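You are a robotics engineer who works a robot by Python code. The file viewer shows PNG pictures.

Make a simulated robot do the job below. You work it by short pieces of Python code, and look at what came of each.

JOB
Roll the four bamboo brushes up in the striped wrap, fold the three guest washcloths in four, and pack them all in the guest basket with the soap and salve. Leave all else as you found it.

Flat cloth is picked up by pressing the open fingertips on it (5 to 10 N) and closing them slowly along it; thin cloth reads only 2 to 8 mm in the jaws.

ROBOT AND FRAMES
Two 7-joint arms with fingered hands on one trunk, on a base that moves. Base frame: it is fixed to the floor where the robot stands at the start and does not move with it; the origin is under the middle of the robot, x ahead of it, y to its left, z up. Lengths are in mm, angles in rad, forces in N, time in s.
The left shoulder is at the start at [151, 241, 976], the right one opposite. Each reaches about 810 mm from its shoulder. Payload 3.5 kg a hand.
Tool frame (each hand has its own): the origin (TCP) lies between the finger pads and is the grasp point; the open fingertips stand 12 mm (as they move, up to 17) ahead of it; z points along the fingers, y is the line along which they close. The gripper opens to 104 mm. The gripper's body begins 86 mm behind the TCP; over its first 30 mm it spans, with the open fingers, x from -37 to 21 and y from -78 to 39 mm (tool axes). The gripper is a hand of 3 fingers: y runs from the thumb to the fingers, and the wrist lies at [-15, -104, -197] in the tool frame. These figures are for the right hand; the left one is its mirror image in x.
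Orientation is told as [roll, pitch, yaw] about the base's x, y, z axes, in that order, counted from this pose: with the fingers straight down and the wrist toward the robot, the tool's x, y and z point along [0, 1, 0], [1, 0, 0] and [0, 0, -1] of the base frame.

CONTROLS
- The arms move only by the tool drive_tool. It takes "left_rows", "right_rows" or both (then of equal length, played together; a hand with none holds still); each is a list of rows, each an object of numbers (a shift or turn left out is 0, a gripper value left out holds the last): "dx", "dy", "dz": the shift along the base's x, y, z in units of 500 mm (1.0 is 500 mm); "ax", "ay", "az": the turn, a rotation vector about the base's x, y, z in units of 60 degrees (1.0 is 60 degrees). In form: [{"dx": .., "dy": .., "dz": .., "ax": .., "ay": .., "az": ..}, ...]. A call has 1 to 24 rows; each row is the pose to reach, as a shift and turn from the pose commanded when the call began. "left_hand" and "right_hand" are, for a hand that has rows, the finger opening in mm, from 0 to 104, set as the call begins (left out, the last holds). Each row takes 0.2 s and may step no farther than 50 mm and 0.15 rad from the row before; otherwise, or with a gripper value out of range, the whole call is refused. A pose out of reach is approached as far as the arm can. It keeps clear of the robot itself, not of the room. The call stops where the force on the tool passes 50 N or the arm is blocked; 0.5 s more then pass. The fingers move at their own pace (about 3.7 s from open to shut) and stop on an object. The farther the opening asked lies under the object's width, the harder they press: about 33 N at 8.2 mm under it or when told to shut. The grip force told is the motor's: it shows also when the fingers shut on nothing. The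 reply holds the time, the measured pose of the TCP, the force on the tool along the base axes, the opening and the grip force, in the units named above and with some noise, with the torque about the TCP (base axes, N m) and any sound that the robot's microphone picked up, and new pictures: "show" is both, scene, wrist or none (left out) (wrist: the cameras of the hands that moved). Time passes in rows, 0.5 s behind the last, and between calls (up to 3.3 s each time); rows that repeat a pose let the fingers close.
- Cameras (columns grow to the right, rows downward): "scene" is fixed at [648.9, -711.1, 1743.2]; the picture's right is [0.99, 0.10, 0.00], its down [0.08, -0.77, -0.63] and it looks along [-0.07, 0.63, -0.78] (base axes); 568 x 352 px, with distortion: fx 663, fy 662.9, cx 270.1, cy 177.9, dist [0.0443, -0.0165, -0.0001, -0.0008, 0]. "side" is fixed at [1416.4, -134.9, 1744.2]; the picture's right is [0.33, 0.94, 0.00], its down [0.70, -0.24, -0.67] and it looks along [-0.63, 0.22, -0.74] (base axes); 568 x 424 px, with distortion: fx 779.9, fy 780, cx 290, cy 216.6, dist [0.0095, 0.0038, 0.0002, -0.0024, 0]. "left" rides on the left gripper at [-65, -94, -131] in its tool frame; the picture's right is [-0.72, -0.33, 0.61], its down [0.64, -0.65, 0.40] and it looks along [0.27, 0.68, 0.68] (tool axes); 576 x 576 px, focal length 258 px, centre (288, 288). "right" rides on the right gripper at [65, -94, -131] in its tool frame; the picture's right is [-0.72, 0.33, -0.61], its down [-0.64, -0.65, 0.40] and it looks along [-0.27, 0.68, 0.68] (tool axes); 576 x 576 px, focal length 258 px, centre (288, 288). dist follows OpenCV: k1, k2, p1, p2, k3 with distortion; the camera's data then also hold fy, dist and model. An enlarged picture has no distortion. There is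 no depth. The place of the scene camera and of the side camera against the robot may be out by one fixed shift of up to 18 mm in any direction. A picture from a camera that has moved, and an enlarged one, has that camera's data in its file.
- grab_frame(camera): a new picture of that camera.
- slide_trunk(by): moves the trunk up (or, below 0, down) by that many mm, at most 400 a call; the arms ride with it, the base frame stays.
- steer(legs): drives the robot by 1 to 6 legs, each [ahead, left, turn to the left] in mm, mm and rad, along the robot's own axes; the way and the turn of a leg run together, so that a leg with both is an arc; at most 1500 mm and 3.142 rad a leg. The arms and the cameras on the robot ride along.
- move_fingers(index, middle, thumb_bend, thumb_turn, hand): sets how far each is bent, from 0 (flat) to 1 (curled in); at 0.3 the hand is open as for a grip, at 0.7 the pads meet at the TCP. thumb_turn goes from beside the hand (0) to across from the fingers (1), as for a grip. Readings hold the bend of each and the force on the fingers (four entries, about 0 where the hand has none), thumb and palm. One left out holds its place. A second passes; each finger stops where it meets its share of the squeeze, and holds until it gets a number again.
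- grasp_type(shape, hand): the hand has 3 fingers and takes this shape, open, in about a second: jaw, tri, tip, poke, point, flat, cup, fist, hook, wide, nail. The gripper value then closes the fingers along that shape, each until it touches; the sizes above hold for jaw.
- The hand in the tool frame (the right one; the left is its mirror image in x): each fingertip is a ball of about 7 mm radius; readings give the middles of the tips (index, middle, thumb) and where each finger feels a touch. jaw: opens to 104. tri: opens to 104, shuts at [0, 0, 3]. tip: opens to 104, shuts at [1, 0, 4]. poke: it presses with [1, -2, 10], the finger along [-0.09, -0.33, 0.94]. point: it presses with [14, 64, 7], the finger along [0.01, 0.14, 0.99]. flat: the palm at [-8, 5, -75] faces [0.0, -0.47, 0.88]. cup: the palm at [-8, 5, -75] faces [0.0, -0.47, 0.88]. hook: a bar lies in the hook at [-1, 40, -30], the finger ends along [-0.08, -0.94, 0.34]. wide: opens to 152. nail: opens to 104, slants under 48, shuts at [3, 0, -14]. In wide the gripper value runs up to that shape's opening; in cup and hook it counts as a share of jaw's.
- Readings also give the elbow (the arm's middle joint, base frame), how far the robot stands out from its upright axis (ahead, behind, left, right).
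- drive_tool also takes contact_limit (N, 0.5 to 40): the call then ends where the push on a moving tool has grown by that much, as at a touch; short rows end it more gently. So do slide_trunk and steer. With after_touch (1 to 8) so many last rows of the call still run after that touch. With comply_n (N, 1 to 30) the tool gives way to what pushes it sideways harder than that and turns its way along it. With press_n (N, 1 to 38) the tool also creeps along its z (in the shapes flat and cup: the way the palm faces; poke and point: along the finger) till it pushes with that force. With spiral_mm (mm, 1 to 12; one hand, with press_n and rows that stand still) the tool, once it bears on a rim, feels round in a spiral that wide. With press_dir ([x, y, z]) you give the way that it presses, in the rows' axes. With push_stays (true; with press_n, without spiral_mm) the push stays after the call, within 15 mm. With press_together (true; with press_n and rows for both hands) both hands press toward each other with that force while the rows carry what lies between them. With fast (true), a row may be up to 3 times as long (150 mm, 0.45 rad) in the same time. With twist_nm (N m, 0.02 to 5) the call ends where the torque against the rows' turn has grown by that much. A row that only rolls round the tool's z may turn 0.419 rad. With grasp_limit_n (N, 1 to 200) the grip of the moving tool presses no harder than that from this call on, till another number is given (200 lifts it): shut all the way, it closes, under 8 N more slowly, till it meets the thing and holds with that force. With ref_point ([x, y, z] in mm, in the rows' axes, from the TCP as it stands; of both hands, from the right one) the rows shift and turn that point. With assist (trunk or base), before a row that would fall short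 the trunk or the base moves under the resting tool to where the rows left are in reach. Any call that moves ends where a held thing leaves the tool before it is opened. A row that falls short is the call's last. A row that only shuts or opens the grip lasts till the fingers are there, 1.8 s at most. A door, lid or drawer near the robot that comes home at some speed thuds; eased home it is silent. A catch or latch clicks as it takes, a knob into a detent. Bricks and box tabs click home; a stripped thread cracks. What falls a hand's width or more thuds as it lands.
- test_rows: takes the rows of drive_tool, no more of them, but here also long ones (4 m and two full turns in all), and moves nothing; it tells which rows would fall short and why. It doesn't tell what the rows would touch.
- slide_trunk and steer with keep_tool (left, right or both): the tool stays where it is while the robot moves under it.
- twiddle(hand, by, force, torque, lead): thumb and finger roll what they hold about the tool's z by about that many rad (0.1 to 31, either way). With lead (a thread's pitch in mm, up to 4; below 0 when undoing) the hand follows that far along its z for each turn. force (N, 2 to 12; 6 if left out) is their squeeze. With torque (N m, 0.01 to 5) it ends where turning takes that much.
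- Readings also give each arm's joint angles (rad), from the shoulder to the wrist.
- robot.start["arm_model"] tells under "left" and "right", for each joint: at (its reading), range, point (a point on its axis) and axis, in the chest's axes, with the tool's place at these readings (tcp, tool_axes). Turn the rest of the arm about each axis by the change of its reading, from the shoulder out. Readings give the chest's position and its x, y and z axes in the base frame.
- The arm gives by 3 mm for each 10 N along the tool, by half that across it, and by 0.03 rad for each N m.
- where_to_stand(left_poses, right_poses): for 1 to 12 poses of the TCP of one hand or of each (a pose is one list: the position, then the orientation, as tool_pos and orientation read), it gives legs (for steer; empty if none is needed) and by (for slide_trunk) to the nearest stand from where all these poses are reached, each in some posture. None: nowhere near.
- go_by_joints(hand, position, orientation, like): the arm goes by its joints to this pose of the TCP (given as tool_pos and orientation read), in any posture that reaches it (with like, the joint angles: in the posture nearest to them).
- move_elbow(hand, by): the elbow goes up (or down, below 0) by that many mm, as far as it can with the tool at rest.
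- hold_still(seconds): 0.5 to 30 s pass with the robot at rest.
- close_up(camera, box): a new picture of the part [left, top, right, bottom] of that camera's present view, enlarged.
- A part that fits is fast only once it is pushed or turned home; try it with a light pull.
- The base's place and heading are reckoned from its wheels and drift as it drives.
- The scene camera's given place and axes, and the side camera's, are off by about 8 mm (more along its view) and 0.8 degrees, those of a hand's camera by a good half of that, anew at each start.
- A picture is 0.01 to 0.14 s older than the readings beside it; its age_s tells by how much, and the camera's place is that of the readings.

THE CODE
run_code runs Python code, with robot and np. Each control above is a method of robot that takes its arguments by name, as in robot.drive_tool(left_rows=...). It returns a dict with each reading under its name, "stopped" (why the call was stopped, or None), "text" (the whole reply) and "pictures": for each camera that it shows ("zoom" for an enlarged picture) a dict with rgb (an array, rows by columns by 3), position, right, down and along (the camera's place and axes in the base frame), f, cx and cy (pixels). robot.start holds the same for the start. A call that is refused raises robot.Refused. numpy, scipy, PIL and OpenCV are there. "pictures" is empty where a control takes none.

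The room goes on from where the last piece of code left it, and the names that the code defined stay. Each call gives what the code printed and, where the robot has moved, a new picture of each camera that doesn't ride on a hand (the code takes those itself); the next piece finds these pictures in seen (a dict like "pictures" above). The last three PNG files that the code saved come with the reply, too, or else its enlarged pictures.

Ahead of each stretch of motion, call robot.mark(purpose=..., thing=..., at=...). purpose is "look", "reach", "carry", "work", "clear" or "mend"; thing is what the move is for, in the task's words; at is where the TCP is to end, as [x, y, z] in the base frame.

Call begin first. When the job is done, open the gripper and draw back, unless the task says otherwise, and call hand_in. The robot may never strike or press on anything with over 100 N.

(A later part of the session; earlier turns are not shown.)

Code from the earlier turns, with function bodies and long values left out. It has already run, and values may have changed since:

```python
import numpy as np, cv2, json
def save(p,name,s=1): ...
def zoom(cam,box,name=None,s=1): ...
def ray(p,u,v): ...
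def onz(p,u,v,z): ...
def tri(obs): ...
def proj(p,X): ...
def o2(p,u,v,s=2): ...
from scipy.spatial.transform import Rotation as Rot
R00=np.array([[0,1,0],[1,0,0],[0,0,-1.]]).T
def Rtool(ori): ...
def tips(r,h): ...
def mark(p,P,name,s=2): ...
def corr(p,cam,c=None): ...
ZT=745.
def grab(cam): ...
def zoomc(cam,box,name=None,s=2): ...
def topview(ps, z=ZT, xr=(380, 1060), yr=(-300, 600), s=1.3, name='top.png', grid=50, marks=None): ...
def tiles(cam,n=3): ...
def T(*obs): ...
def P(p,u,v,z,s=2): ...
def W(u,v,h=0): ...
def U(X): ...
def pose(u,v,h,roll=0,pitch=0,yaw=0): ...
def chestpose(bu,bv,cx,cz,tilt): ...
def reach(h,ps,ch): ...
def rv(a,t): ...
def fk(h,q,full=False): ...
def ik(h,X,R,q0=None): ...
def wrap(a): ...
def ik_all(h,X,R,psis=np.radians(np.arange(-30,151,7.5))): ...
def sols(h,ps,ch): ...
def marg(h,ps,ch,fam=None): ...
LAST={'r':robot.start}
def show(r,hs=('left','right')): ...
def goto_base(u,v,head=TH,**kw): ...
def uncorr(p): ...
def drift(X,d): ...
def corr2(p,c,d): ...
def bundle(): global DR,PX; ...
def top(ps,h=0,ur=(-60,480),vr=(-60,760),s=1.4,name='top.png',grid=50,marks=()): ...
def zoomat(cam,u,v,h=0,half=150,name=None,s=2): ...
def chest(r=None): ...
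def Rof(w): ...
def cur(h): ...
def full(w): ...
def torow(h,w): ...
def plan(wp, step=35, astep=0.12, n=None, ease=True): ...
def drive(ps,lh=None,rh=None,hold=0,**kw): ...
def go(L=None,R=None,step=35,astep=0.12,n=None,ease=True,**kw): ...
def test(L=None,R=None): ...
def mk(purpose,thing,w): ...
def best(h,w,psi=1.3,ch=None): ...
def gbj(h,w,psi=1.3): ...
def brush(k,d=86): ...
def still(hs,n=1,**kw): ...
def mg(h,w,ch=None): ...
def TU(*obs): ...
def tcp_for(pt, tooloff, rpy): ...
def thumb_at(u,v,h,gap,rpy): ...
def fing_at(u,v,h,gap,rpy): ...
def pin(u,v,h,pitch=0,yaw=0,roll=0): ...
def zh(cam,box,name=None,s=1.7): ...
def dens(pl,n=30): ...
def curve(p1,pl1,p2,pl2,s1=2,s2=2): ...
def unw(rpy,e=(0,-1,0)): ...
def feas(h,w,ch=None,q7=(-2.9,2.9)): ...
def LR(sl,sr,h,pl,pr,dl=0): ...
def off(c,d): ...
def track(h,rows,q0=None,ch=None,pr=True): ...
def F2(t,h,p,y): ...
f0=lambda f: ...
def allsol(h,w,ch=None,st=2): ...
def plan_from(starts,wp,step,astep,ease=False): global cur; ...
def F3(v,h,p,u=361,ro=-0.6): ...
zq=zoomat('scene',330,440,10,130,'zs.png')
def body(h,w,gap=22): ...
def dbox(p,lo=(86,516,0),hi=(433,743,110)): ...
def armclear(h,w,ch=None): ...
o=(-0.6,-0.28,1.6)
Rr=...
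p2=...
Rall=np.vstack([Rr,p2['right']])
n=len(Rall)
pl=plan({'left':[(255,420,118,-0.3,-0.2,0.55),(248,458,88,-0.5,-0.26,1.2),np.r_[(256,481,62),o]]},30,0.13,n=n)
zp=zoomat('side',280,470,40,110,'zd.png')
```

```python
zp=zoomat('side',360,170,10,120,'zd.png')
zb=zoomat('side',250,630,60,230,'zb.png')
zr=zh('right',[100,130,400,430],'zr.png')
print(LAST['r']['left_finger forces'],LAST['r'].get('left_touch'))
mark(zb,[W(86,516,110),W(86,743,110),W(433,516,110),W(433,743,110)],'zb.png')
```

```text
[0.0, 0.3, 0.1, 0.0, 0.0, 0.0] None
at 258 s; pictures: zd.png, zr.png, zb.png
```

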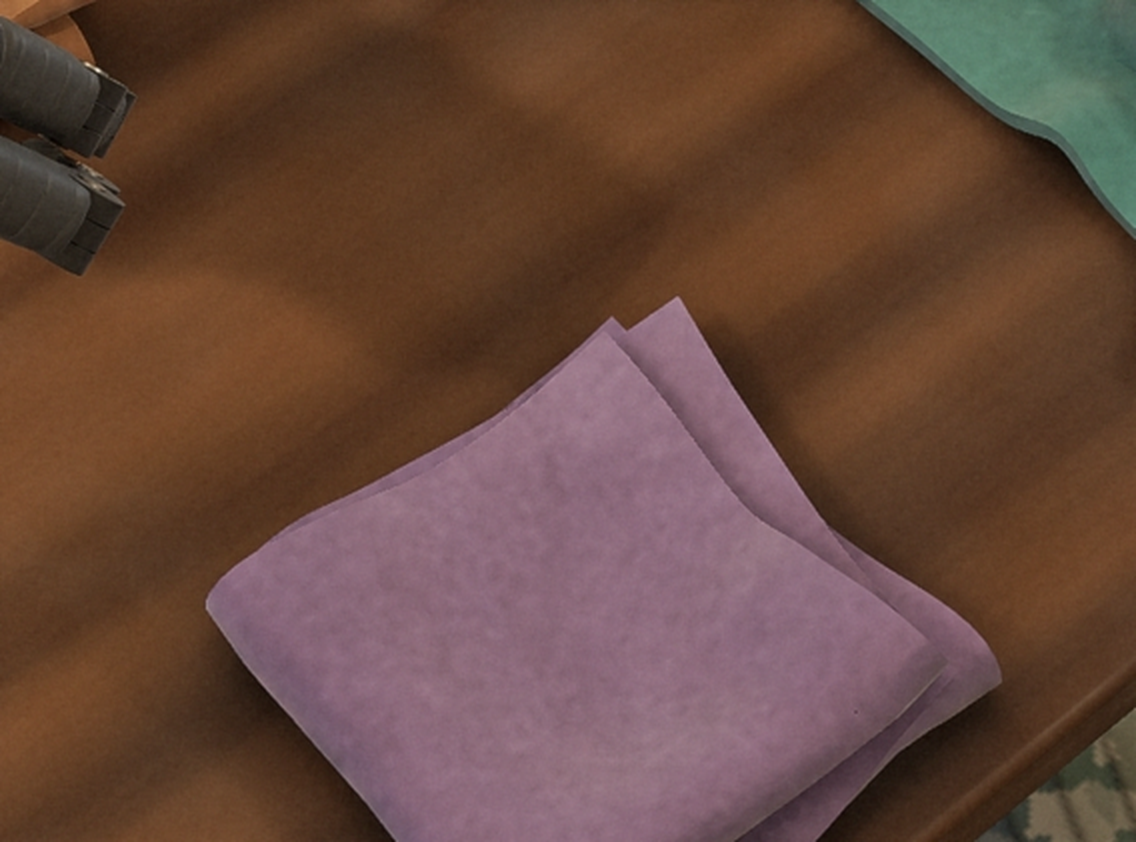

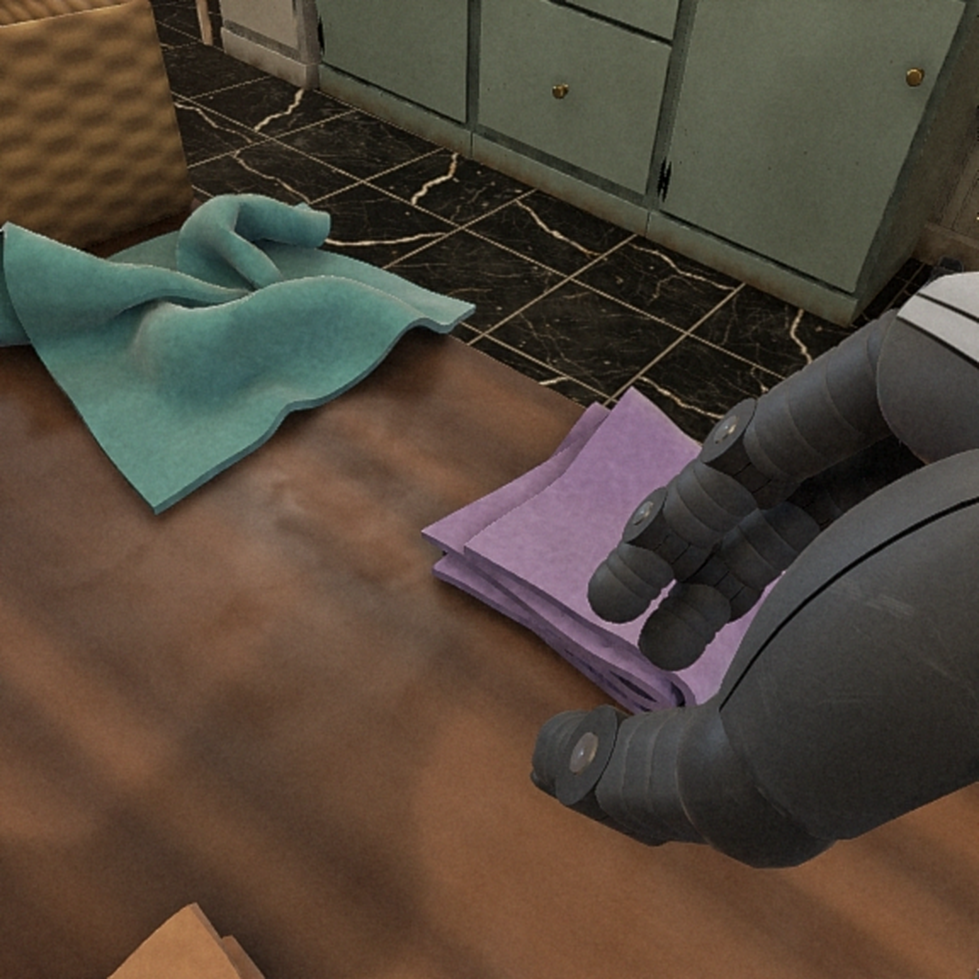

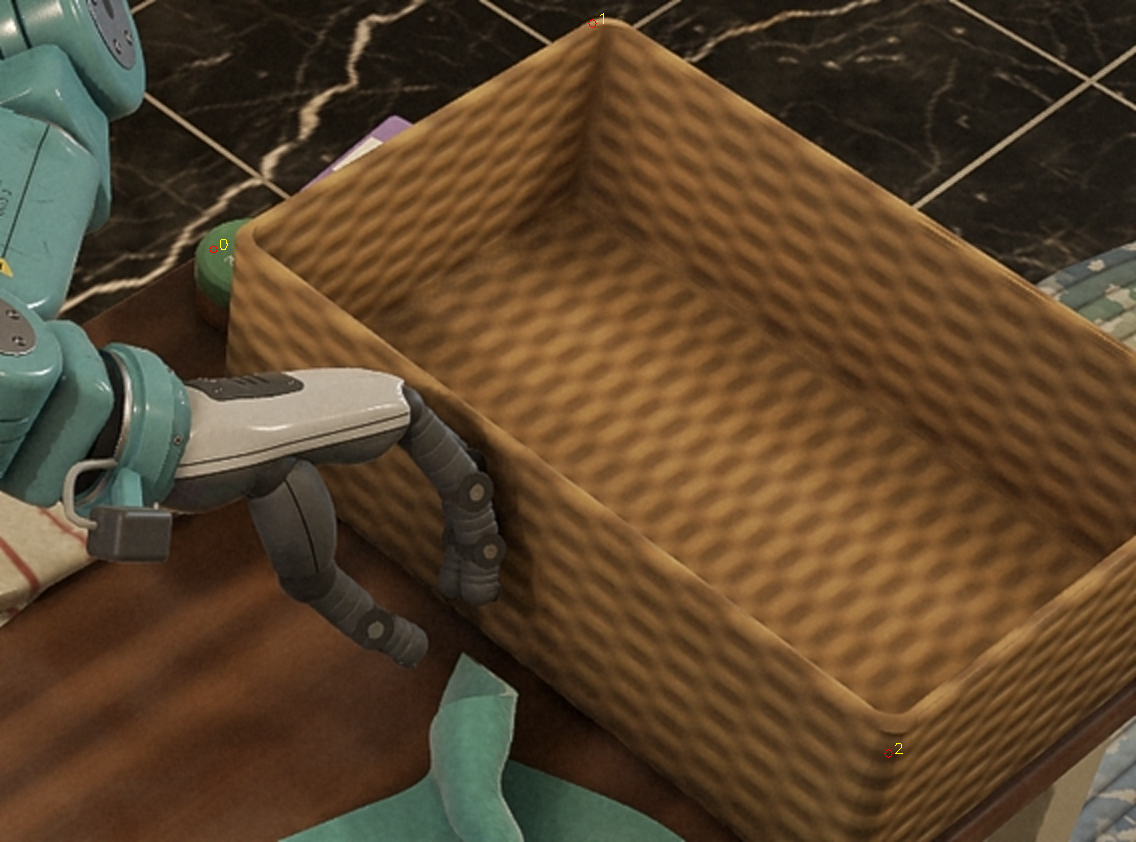

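```python
o=(-0.6,-0.38,1.6)
mk('reach','teal guest washcloth',(280,479,27))
r=go(L=[(272,481,50,-0.6,-0.36,1.6),(280,482,27)+o],step=9,ease=False)
zl=zh('left',[200,220,420,440],'zl.png')
zp=zoomat('side',280,470,40,110,'zd.png')
```

```text
t 259.4 stopped: None 
  left uvh [279.7 482.4  26.9] rpy [-0.6  -0.39  1.6 ] F [ 1.1  1.5 -1.4] gap 20.8 grip 0.1 q [ 0.4   0.28 -0.66  1.74 -0.85 -1.83  2.1 ] elb [-61. 494. 110.]
   ["left joints allow a turn about the tool's z of: [6.283, -1.745]"]
at 259 s; pictures: scene, side, zl.png, zd.png
```

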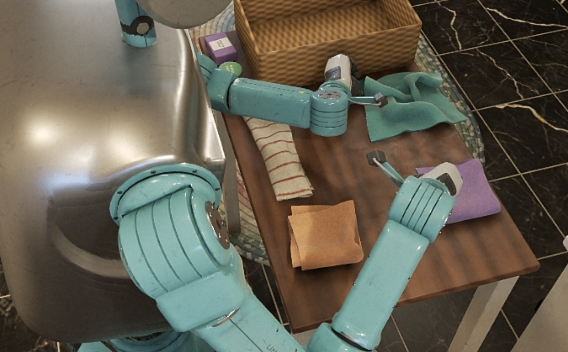

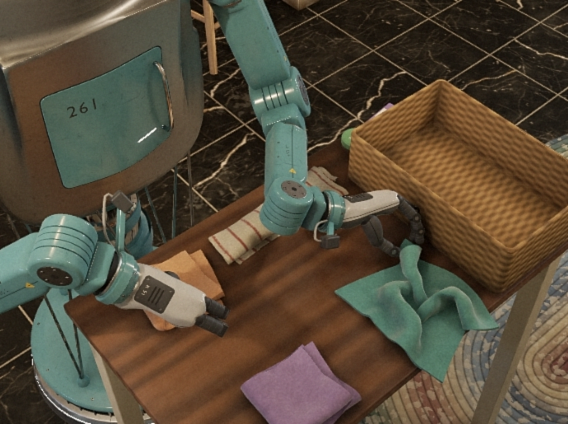

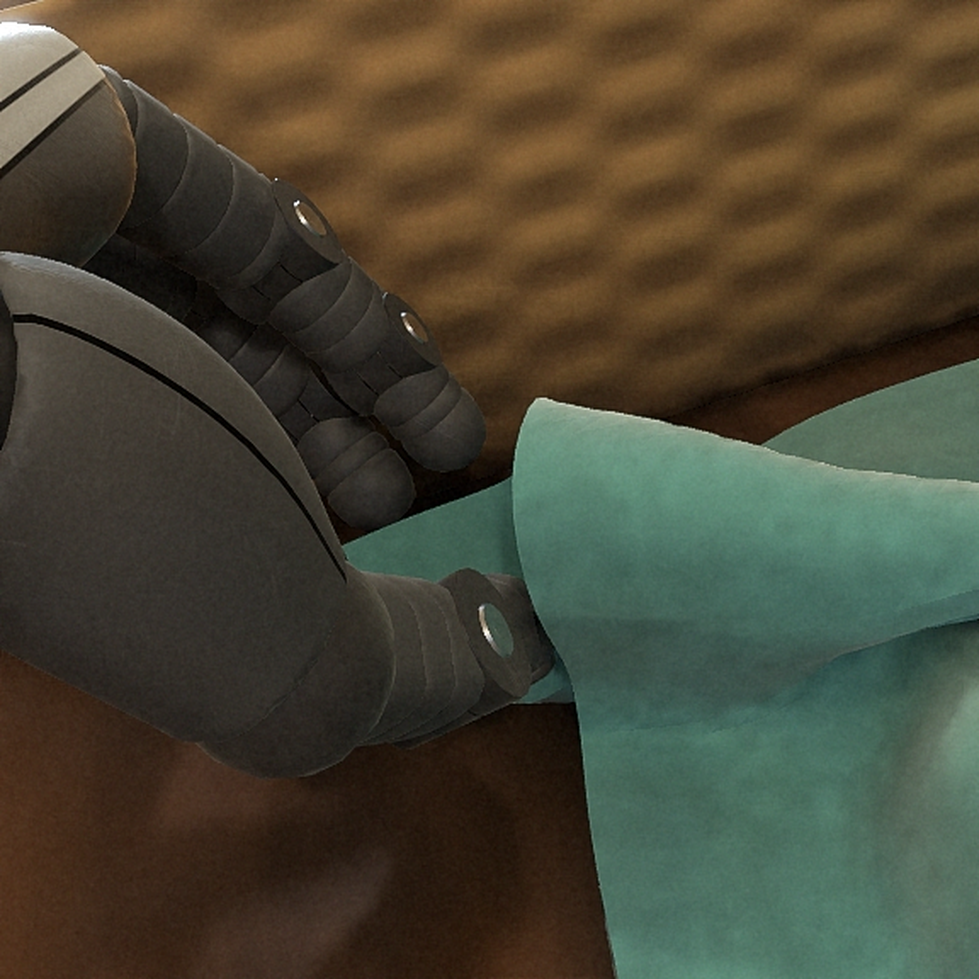

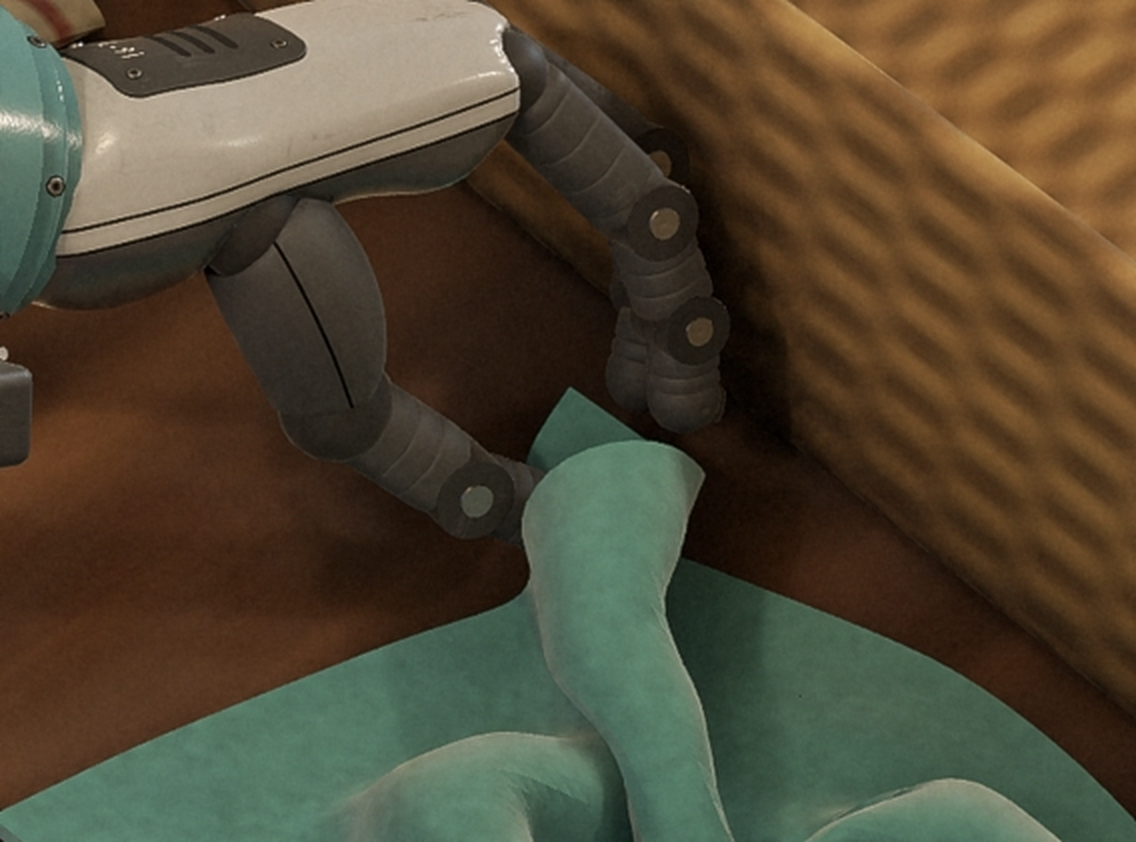

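```python
print([U(t).round(1) for t in tips(LAST['r'],'left')])
print(curve(zl,[(345,543),(400,520),(450,498),(510,478)],zp,[(570,388),(605,413),(640,438),(680,468),(700,480)],1.7,2))
zr=zh('right',[0,130,160,290],'zr.png')
zp2=zoomat('side',275,480,25,50,'zd.png')
```

```text
[array([286.5, 498.1,  33.8]), array([272.7, 501.9,  24.7]), array([281.7, 466.7,  18.6])]
[[265.5 486.4  25.6   0.7]
 [274.2 485.   27.7   0. ]
 [282.4 484.7  28.9   0. ]
 [292.3 485.2  28.6   0. ]]
at 259 s; pictures: zr.png, zd.png
```

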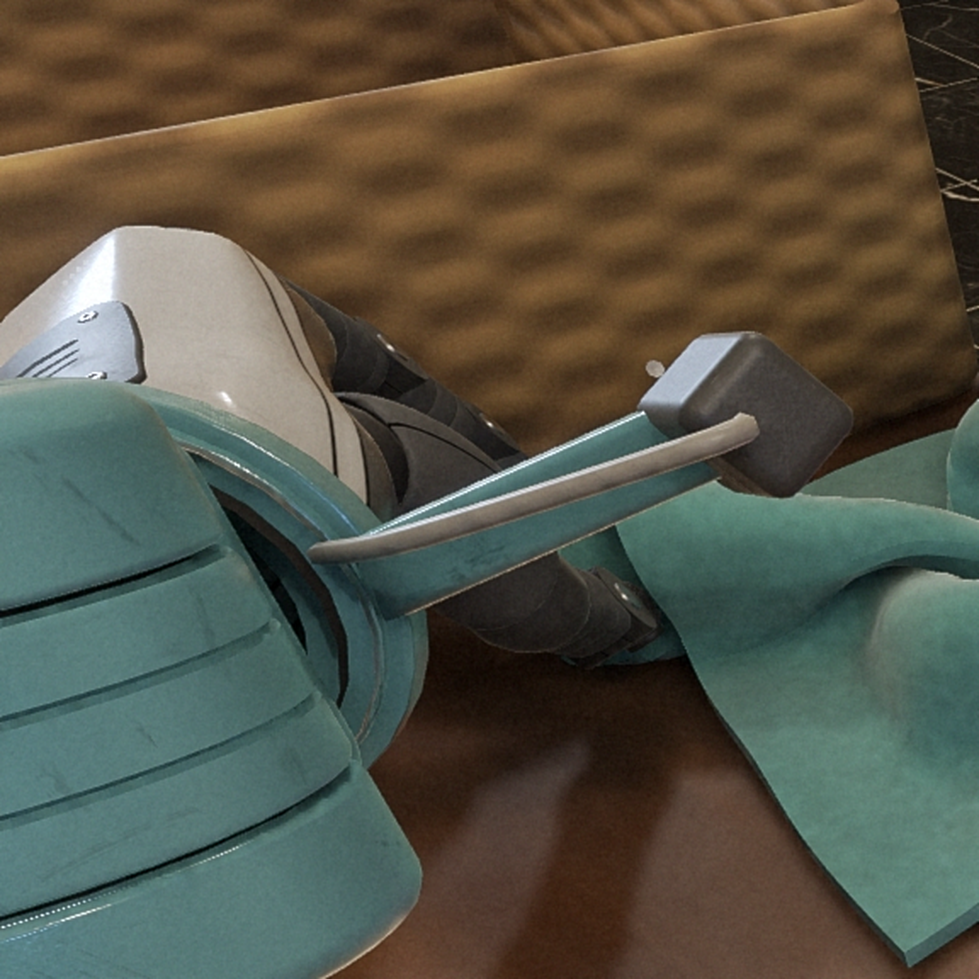

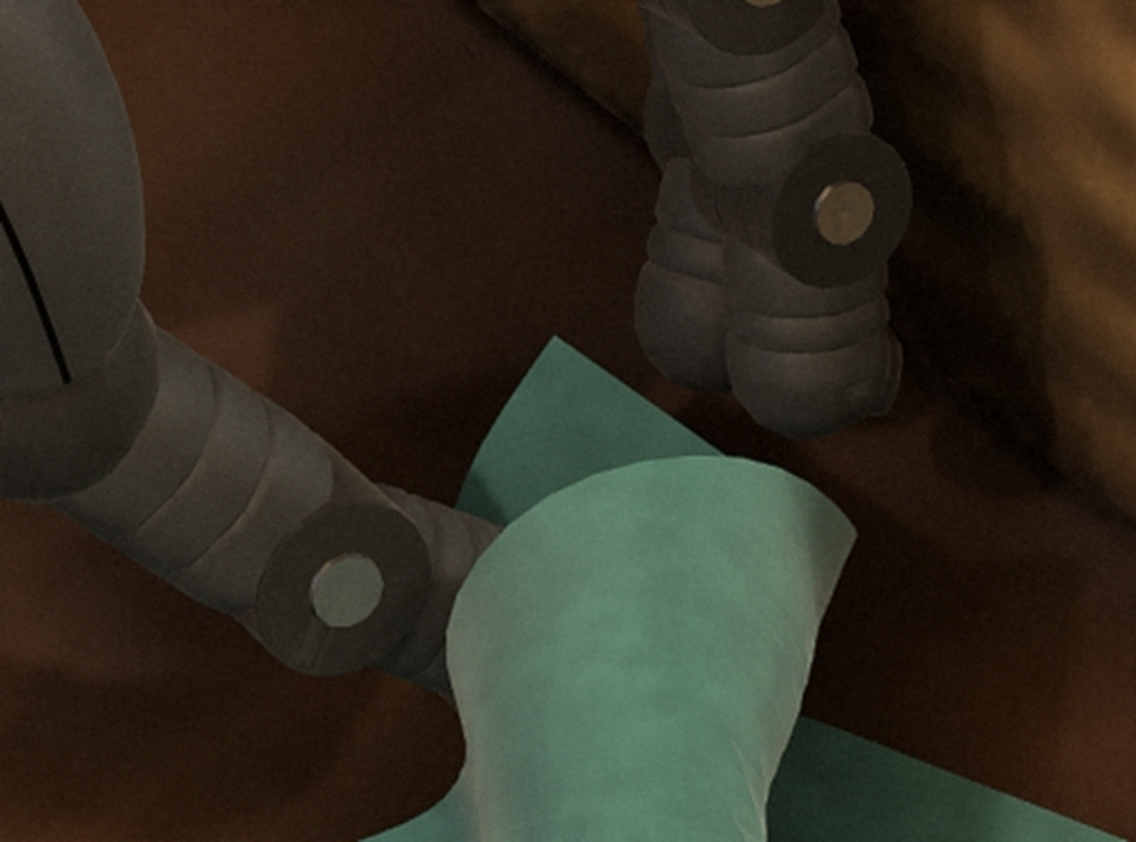

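```python
sp=[(463,21,20,-0.58,-0.31),(461,21,18,-0.54,-0.2),(461,19.5,13,-0.48,-0.1),(461,18,7.5,-0.42,-0.03),(461,17,2,-0.4,0),(461,17,0,-0.4,0),(461,17,0,-0.4,0)]
rows=[thumb_at(280,v,h,g,(ro,p,1.6)) for v,h,g,ro,p in sp]
print([U(W(*w[:3])+Rof(w)@np.array([11,s[2]/2+36,-42])).round(0)[1] for w,s in zip(rows,sp)], U(W(*cur('left')[:3])+Rof(cur('left'))@np.array([11,46.4,-42])).round(0))
r=drive({'left':rows},lh=0,grasp_limit_n=20)
print([U(t).round(1) for t in tips(LAST['r'],'left')])
zl=zh('left',[200,220,420,440],'zl.png')
zp2=zoomat('side',275,475,25,60,'zd.png')
```

```text
[np.float64(513.0), np.float64(514.0), np.float64(513.0), np.float64(511.0), np.float64(506.0), np.float64(504.0), np.float64(504.0)] [246. 514.  71.]
t 261.1 stopped: None 
  left uvh [279.4 467.9  20.3] rpy [-0.4   0.01  1.59] F [ 0.2  1.5 -0.8] gap 0.0 grip 20.3 q [ 0.42  0.19 -0.38  1.85 -0.5  -1.88  1.9 ] elb [-50. 474. 109.]
   ["left joints allow a turn about the tool's z of: [2.443, -0.873]"]
[array([285.8, 465.5,  21.5]), array([271.1, 469.9,  11.1]), array([280. , 459.8,  16.3])]
at 261 s; pictures: scene, side, zl.png, zd.png
```

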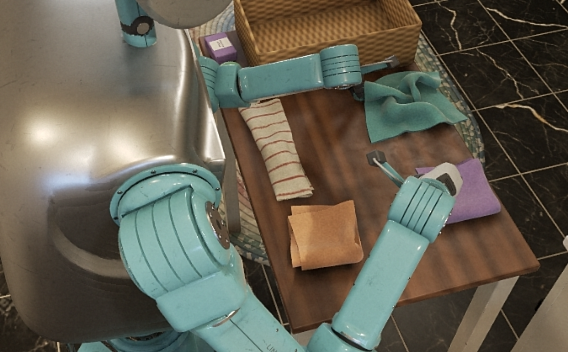

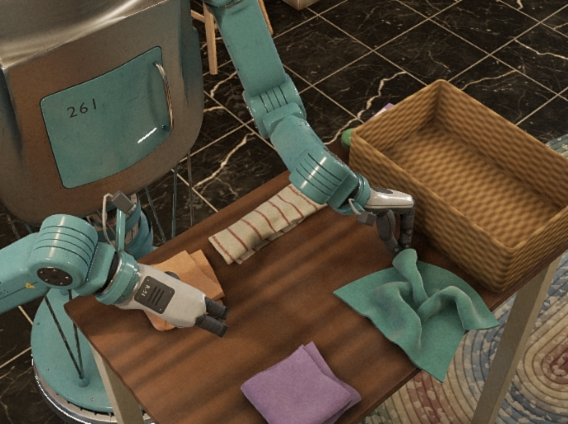

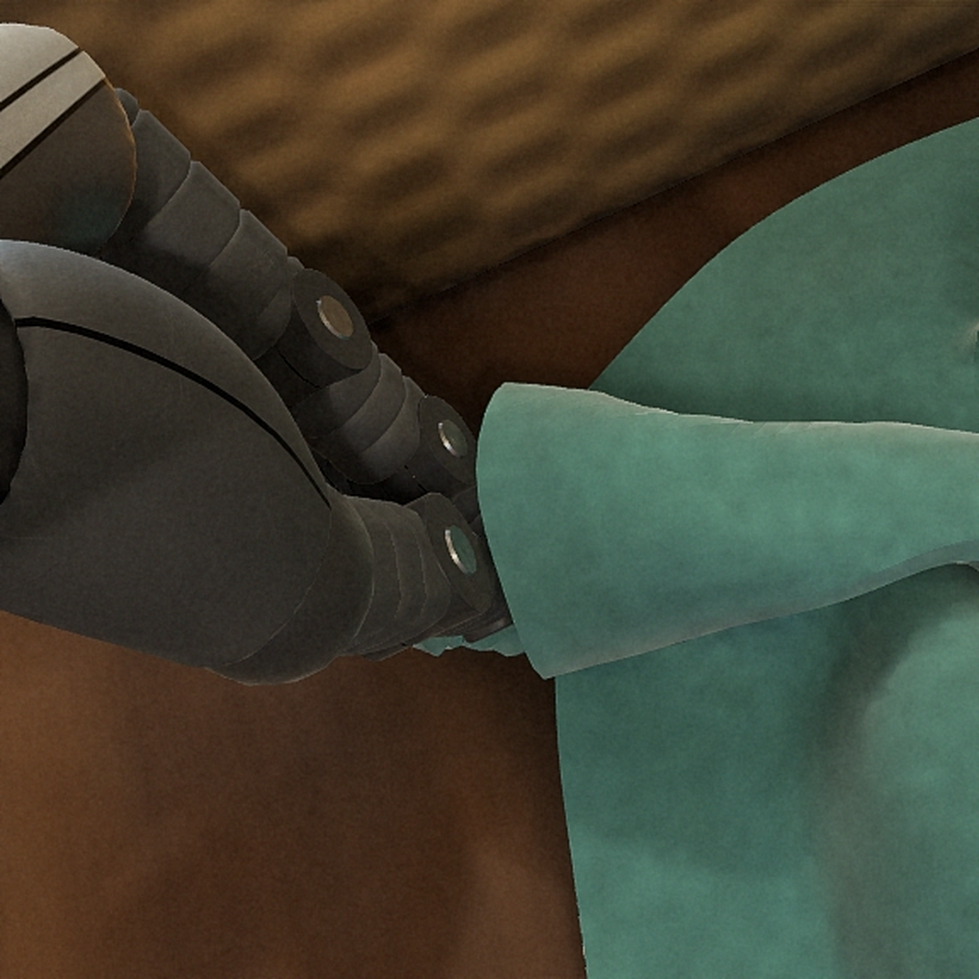

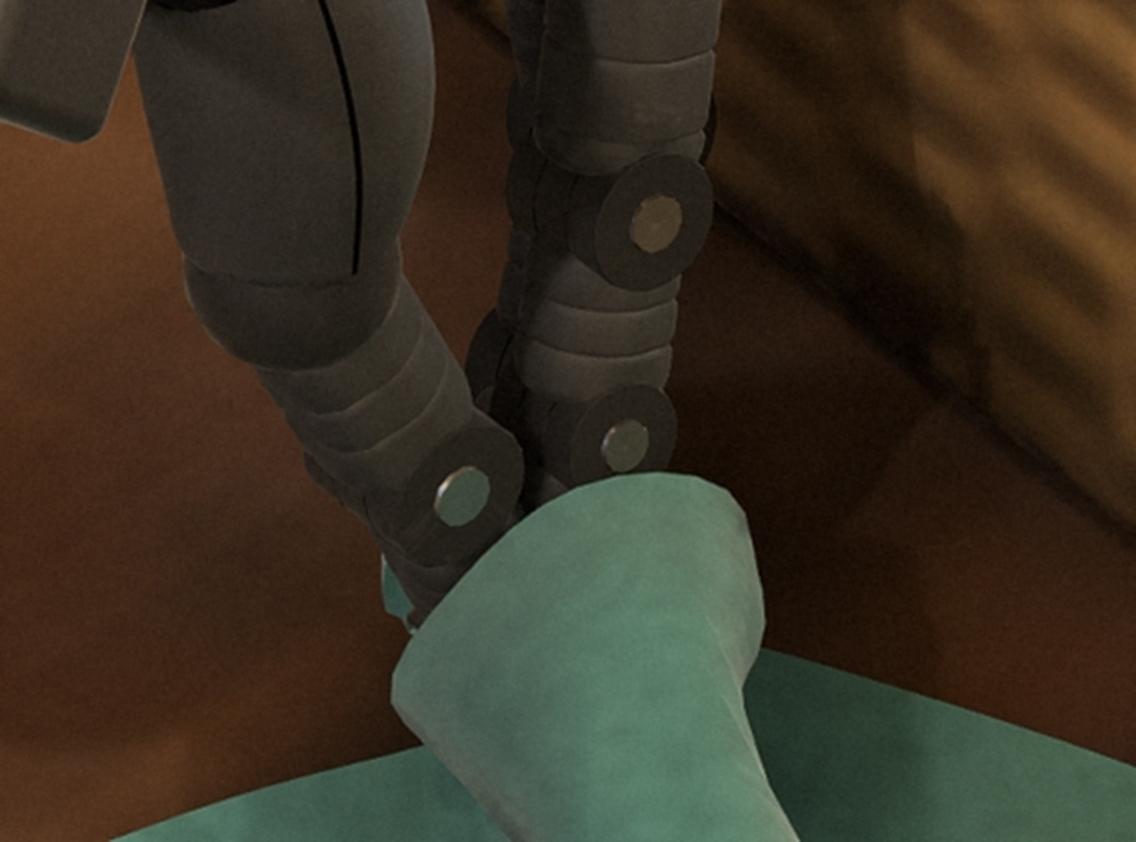

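```python
mk('work','teal guest washcloth',(255,445,75))
r=go(L=[(270,462,42,-0.4,0,1.5),(250,442,72,-0.4,0,1.25)],step=14,astep=0.08)
zl=zh('left',[200,220,440,460],'zl.png')
zp2=zoomat('side',270,450,45,90,'zd.png')
zr=zh('right',[0,130,200,330],'zr.png')
```

```text
t 263.0 stopped: None 
  left uvh [249.7 442.4  71.7] rpy [-0.4  -0.    1.25] F [ 0.3  2.1 -1.1] gap 0.0 grip 20.1 q [ 0.33  0.26 -0.38  2.19 -0.41 -1.89  1.6 ] elb [-76. 496. 106.]
   ["left joints allow a turn about the tool's z of: [1.92, -0.524]"]
at 263 s; pictures: scene, side, zl.png, zd.png, zr.png
```

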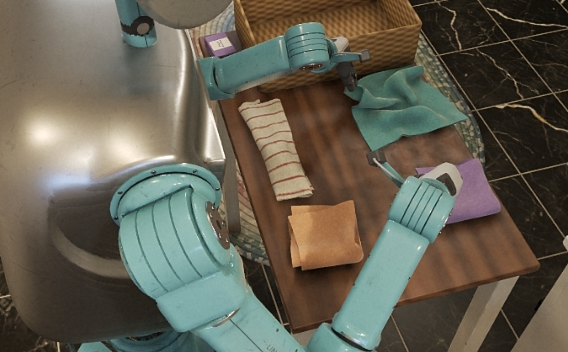

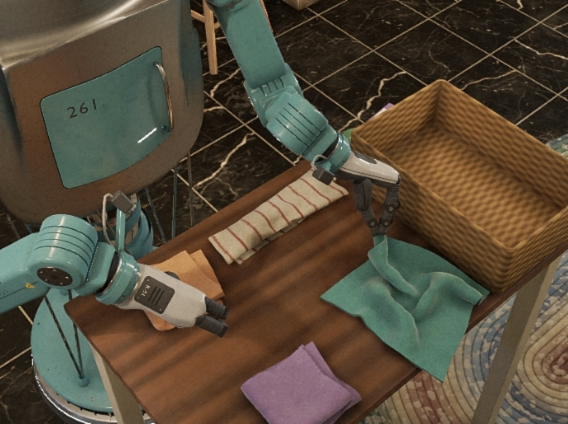

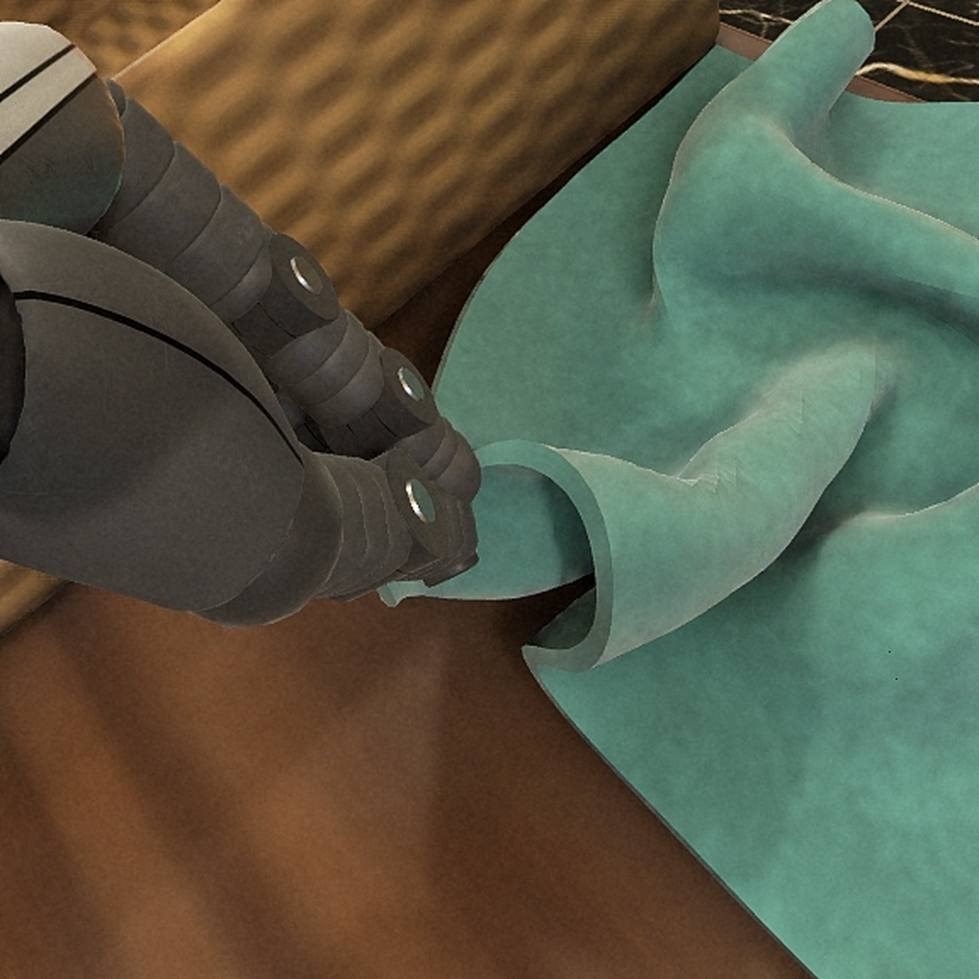

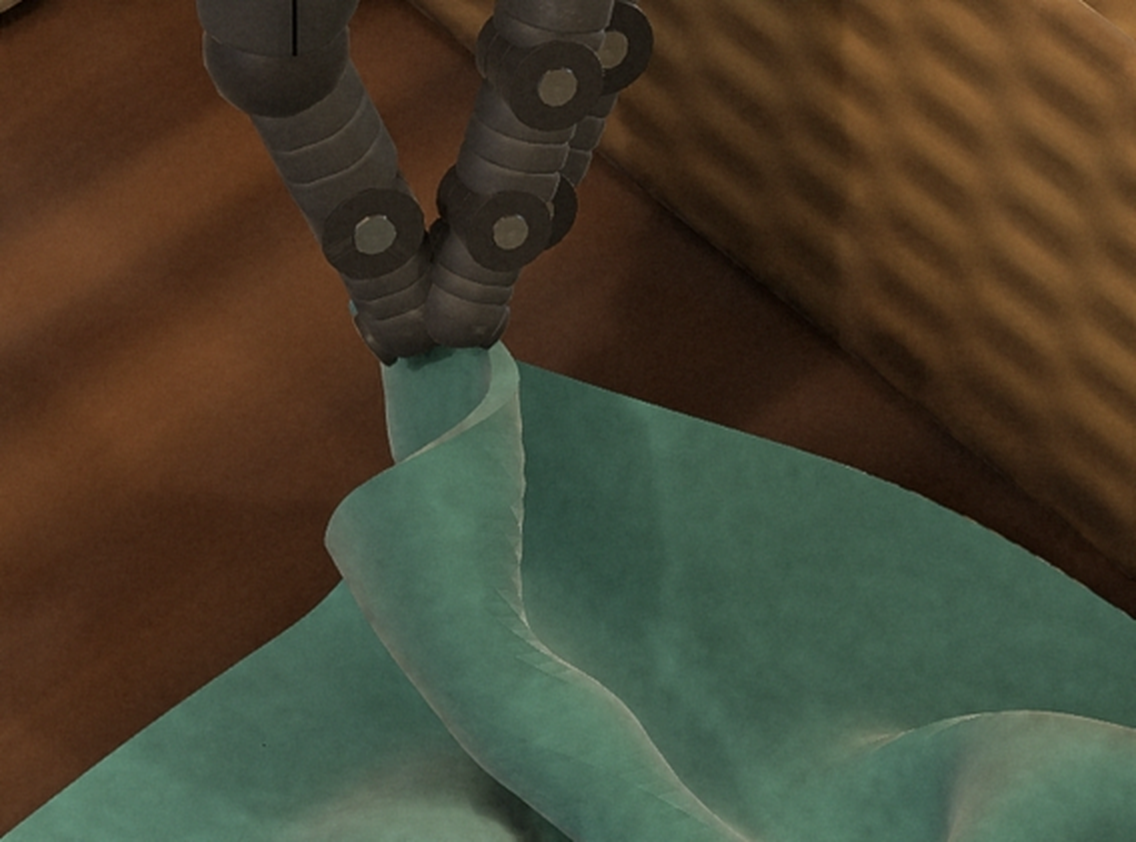

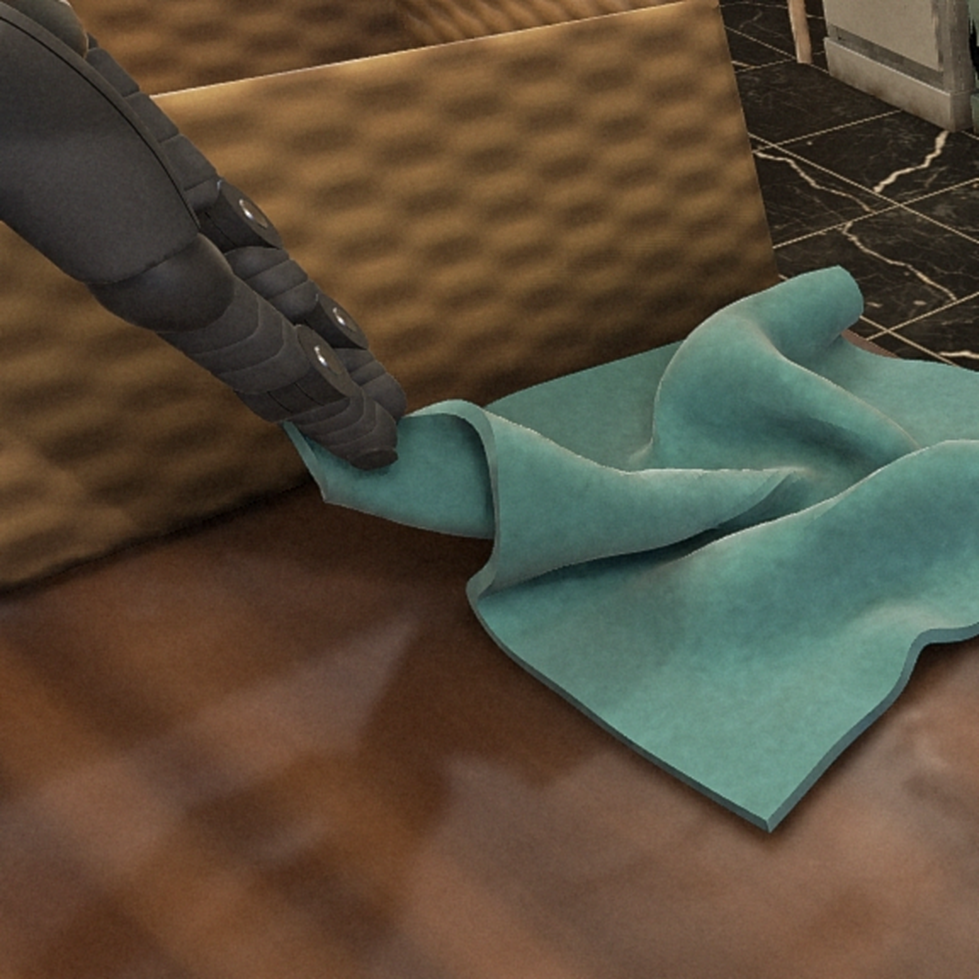

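```python
Ls=[(248,436,150,-0.2,0.15,0.8),(250,420,225,0,0.2,0.4),(268,355,246,0,0.2,0.3)]
Rs=[(225,120,125,0.7,0,0.1),(210,112,115,0.9,0.03,-0.1),(198,105,105,1.1,0.05,-0.35)]
ps=plan({'left':Ls,'right':Rs},22,0.12)
for h in ps: oo=track(h,ps[h],pr=False); print(len(oo),max(x[2] for x in oo),min(x[1] for x in oo),oo[-1])
test(L=Ls,R=Rs)
mk('work','teal guest washcloth',Ls[-1][:3])
r=drive(ps,rh=36)
zl=zh('left',[250,230,576,556],'zl.png')
zp=zoomat('side',290,330,80,200,'zd.png')
zr=zh('right',[20,130,340,450],'zr.png')
```

```text
14 1.23 0.01 (68, np.float64(0.01), np.float64(0.06), array([ 1.47,  0.62, -0.99,  1.99,  1.03, -2.  ,  1.38]))
14 0.1 0.18 (22, np.float64(0.18), np.float64(0.1), array([-0.1 ,  0.36, -0.29,  2.34,  0.34, -0.77,  1.24]))
every row is in reach
left fingertips at the last pose, as now bent (base frame): [[745.0, 187.0, 989.0], [739.0, 201.0, 985.0], [736.0, 188.0, 988.0]]
right fingertips at the last pose, as now bent (base frame): [[786.0, -59.0, 853.0], [786.0, -67.0, 837.0], [749.0, -64.0, 850.0]]
t 268.2 stopped: None 
  left uvh [268.  355.1 245.8] rpy [0.   0.2  0.31] F [-0.3  0.1  0.2] gap 0.0 grip 20.4 q [ 1.96  0.73 -1.59  1.99  1.31 -1.62  1.56] elb [ 94. 608. 442.]
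  right uvh [197.3 105.4 104.8] rpy [ 1.1   0.05 -0.35] F [-0.3 -0.7 -2.2] gap 35.8 grip 0.0 q [-0.13  0.23 -0.21  2.34  0.41 -0.83  1.06] elb [-214. -115.  104.]
   ["left joints allow a turn about the tool's z of: [2.967, -2.269]", "right joints allow a turn about the tool's z of: [0.524, -5.585]"]
at 270 s; pictures: scene, side, zl.png, zd.png, zr.png
```

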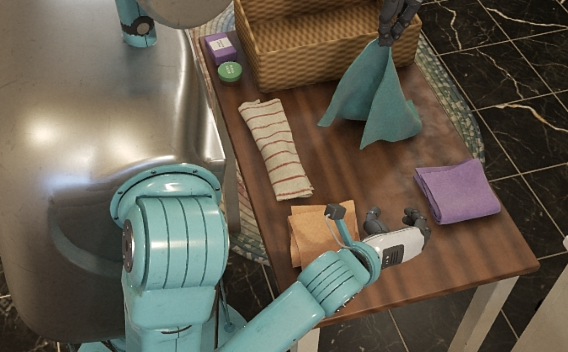

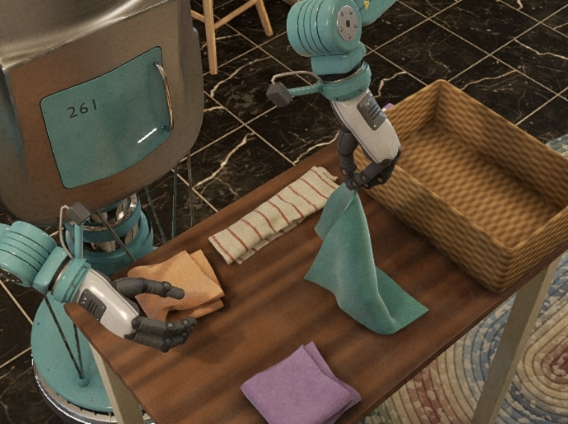

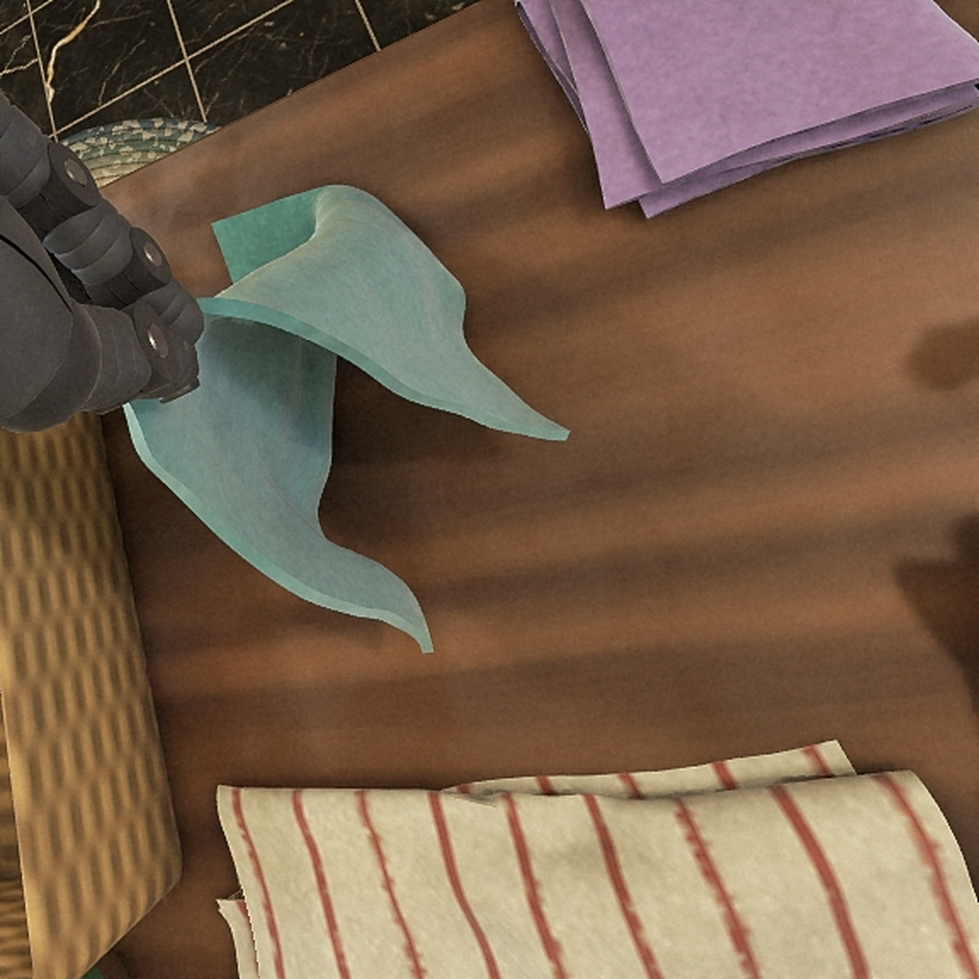

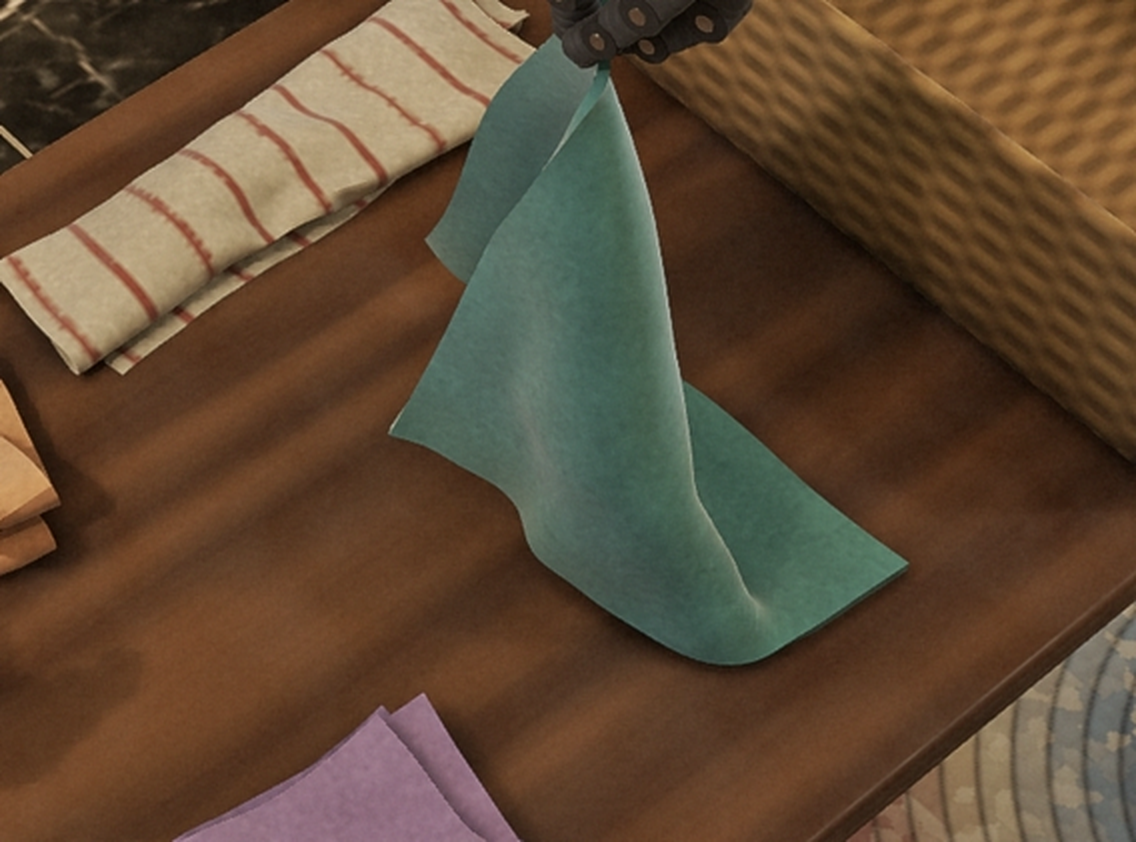

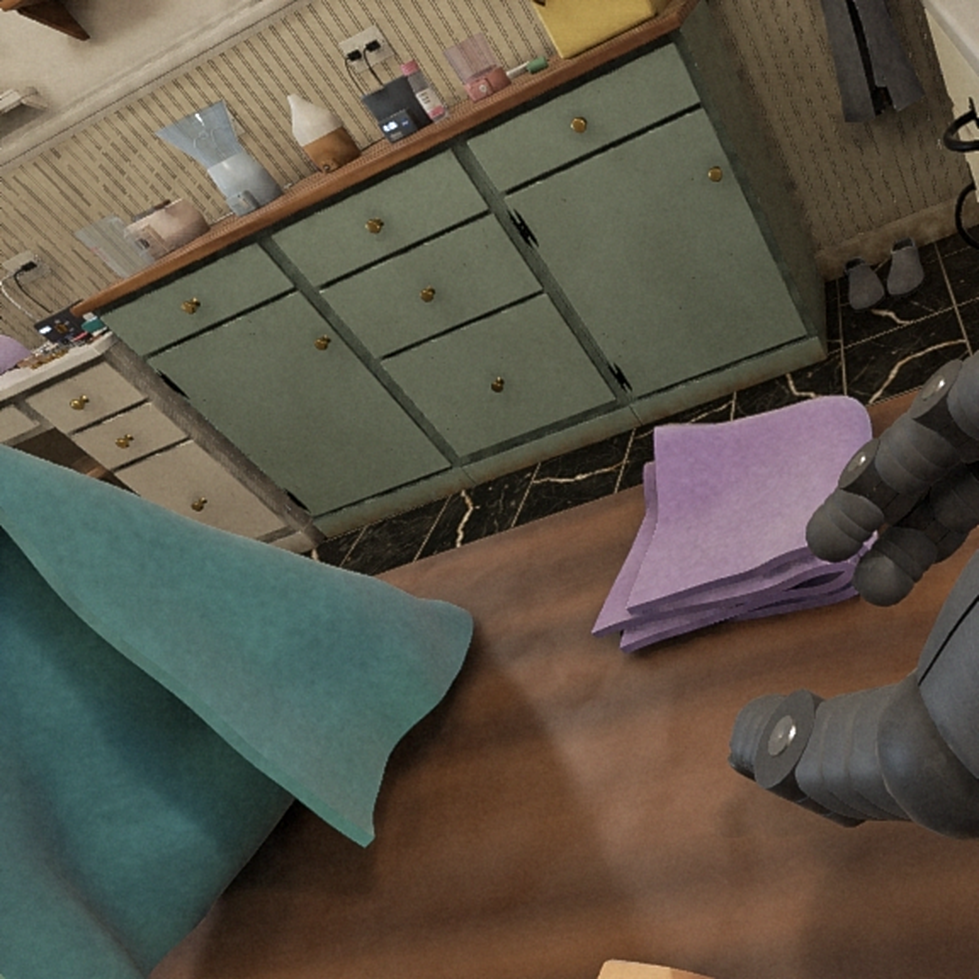

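```python
zl=zh('left',[330,290,490,450],'zl.png')
zp=zoomat('side',240,300,70,90,'zd.png')
zr=zh('right',[40,290,200,450],'zr.png')
```

```text
at 270 s; pictures: zl.png, zd.png, zr.png
```

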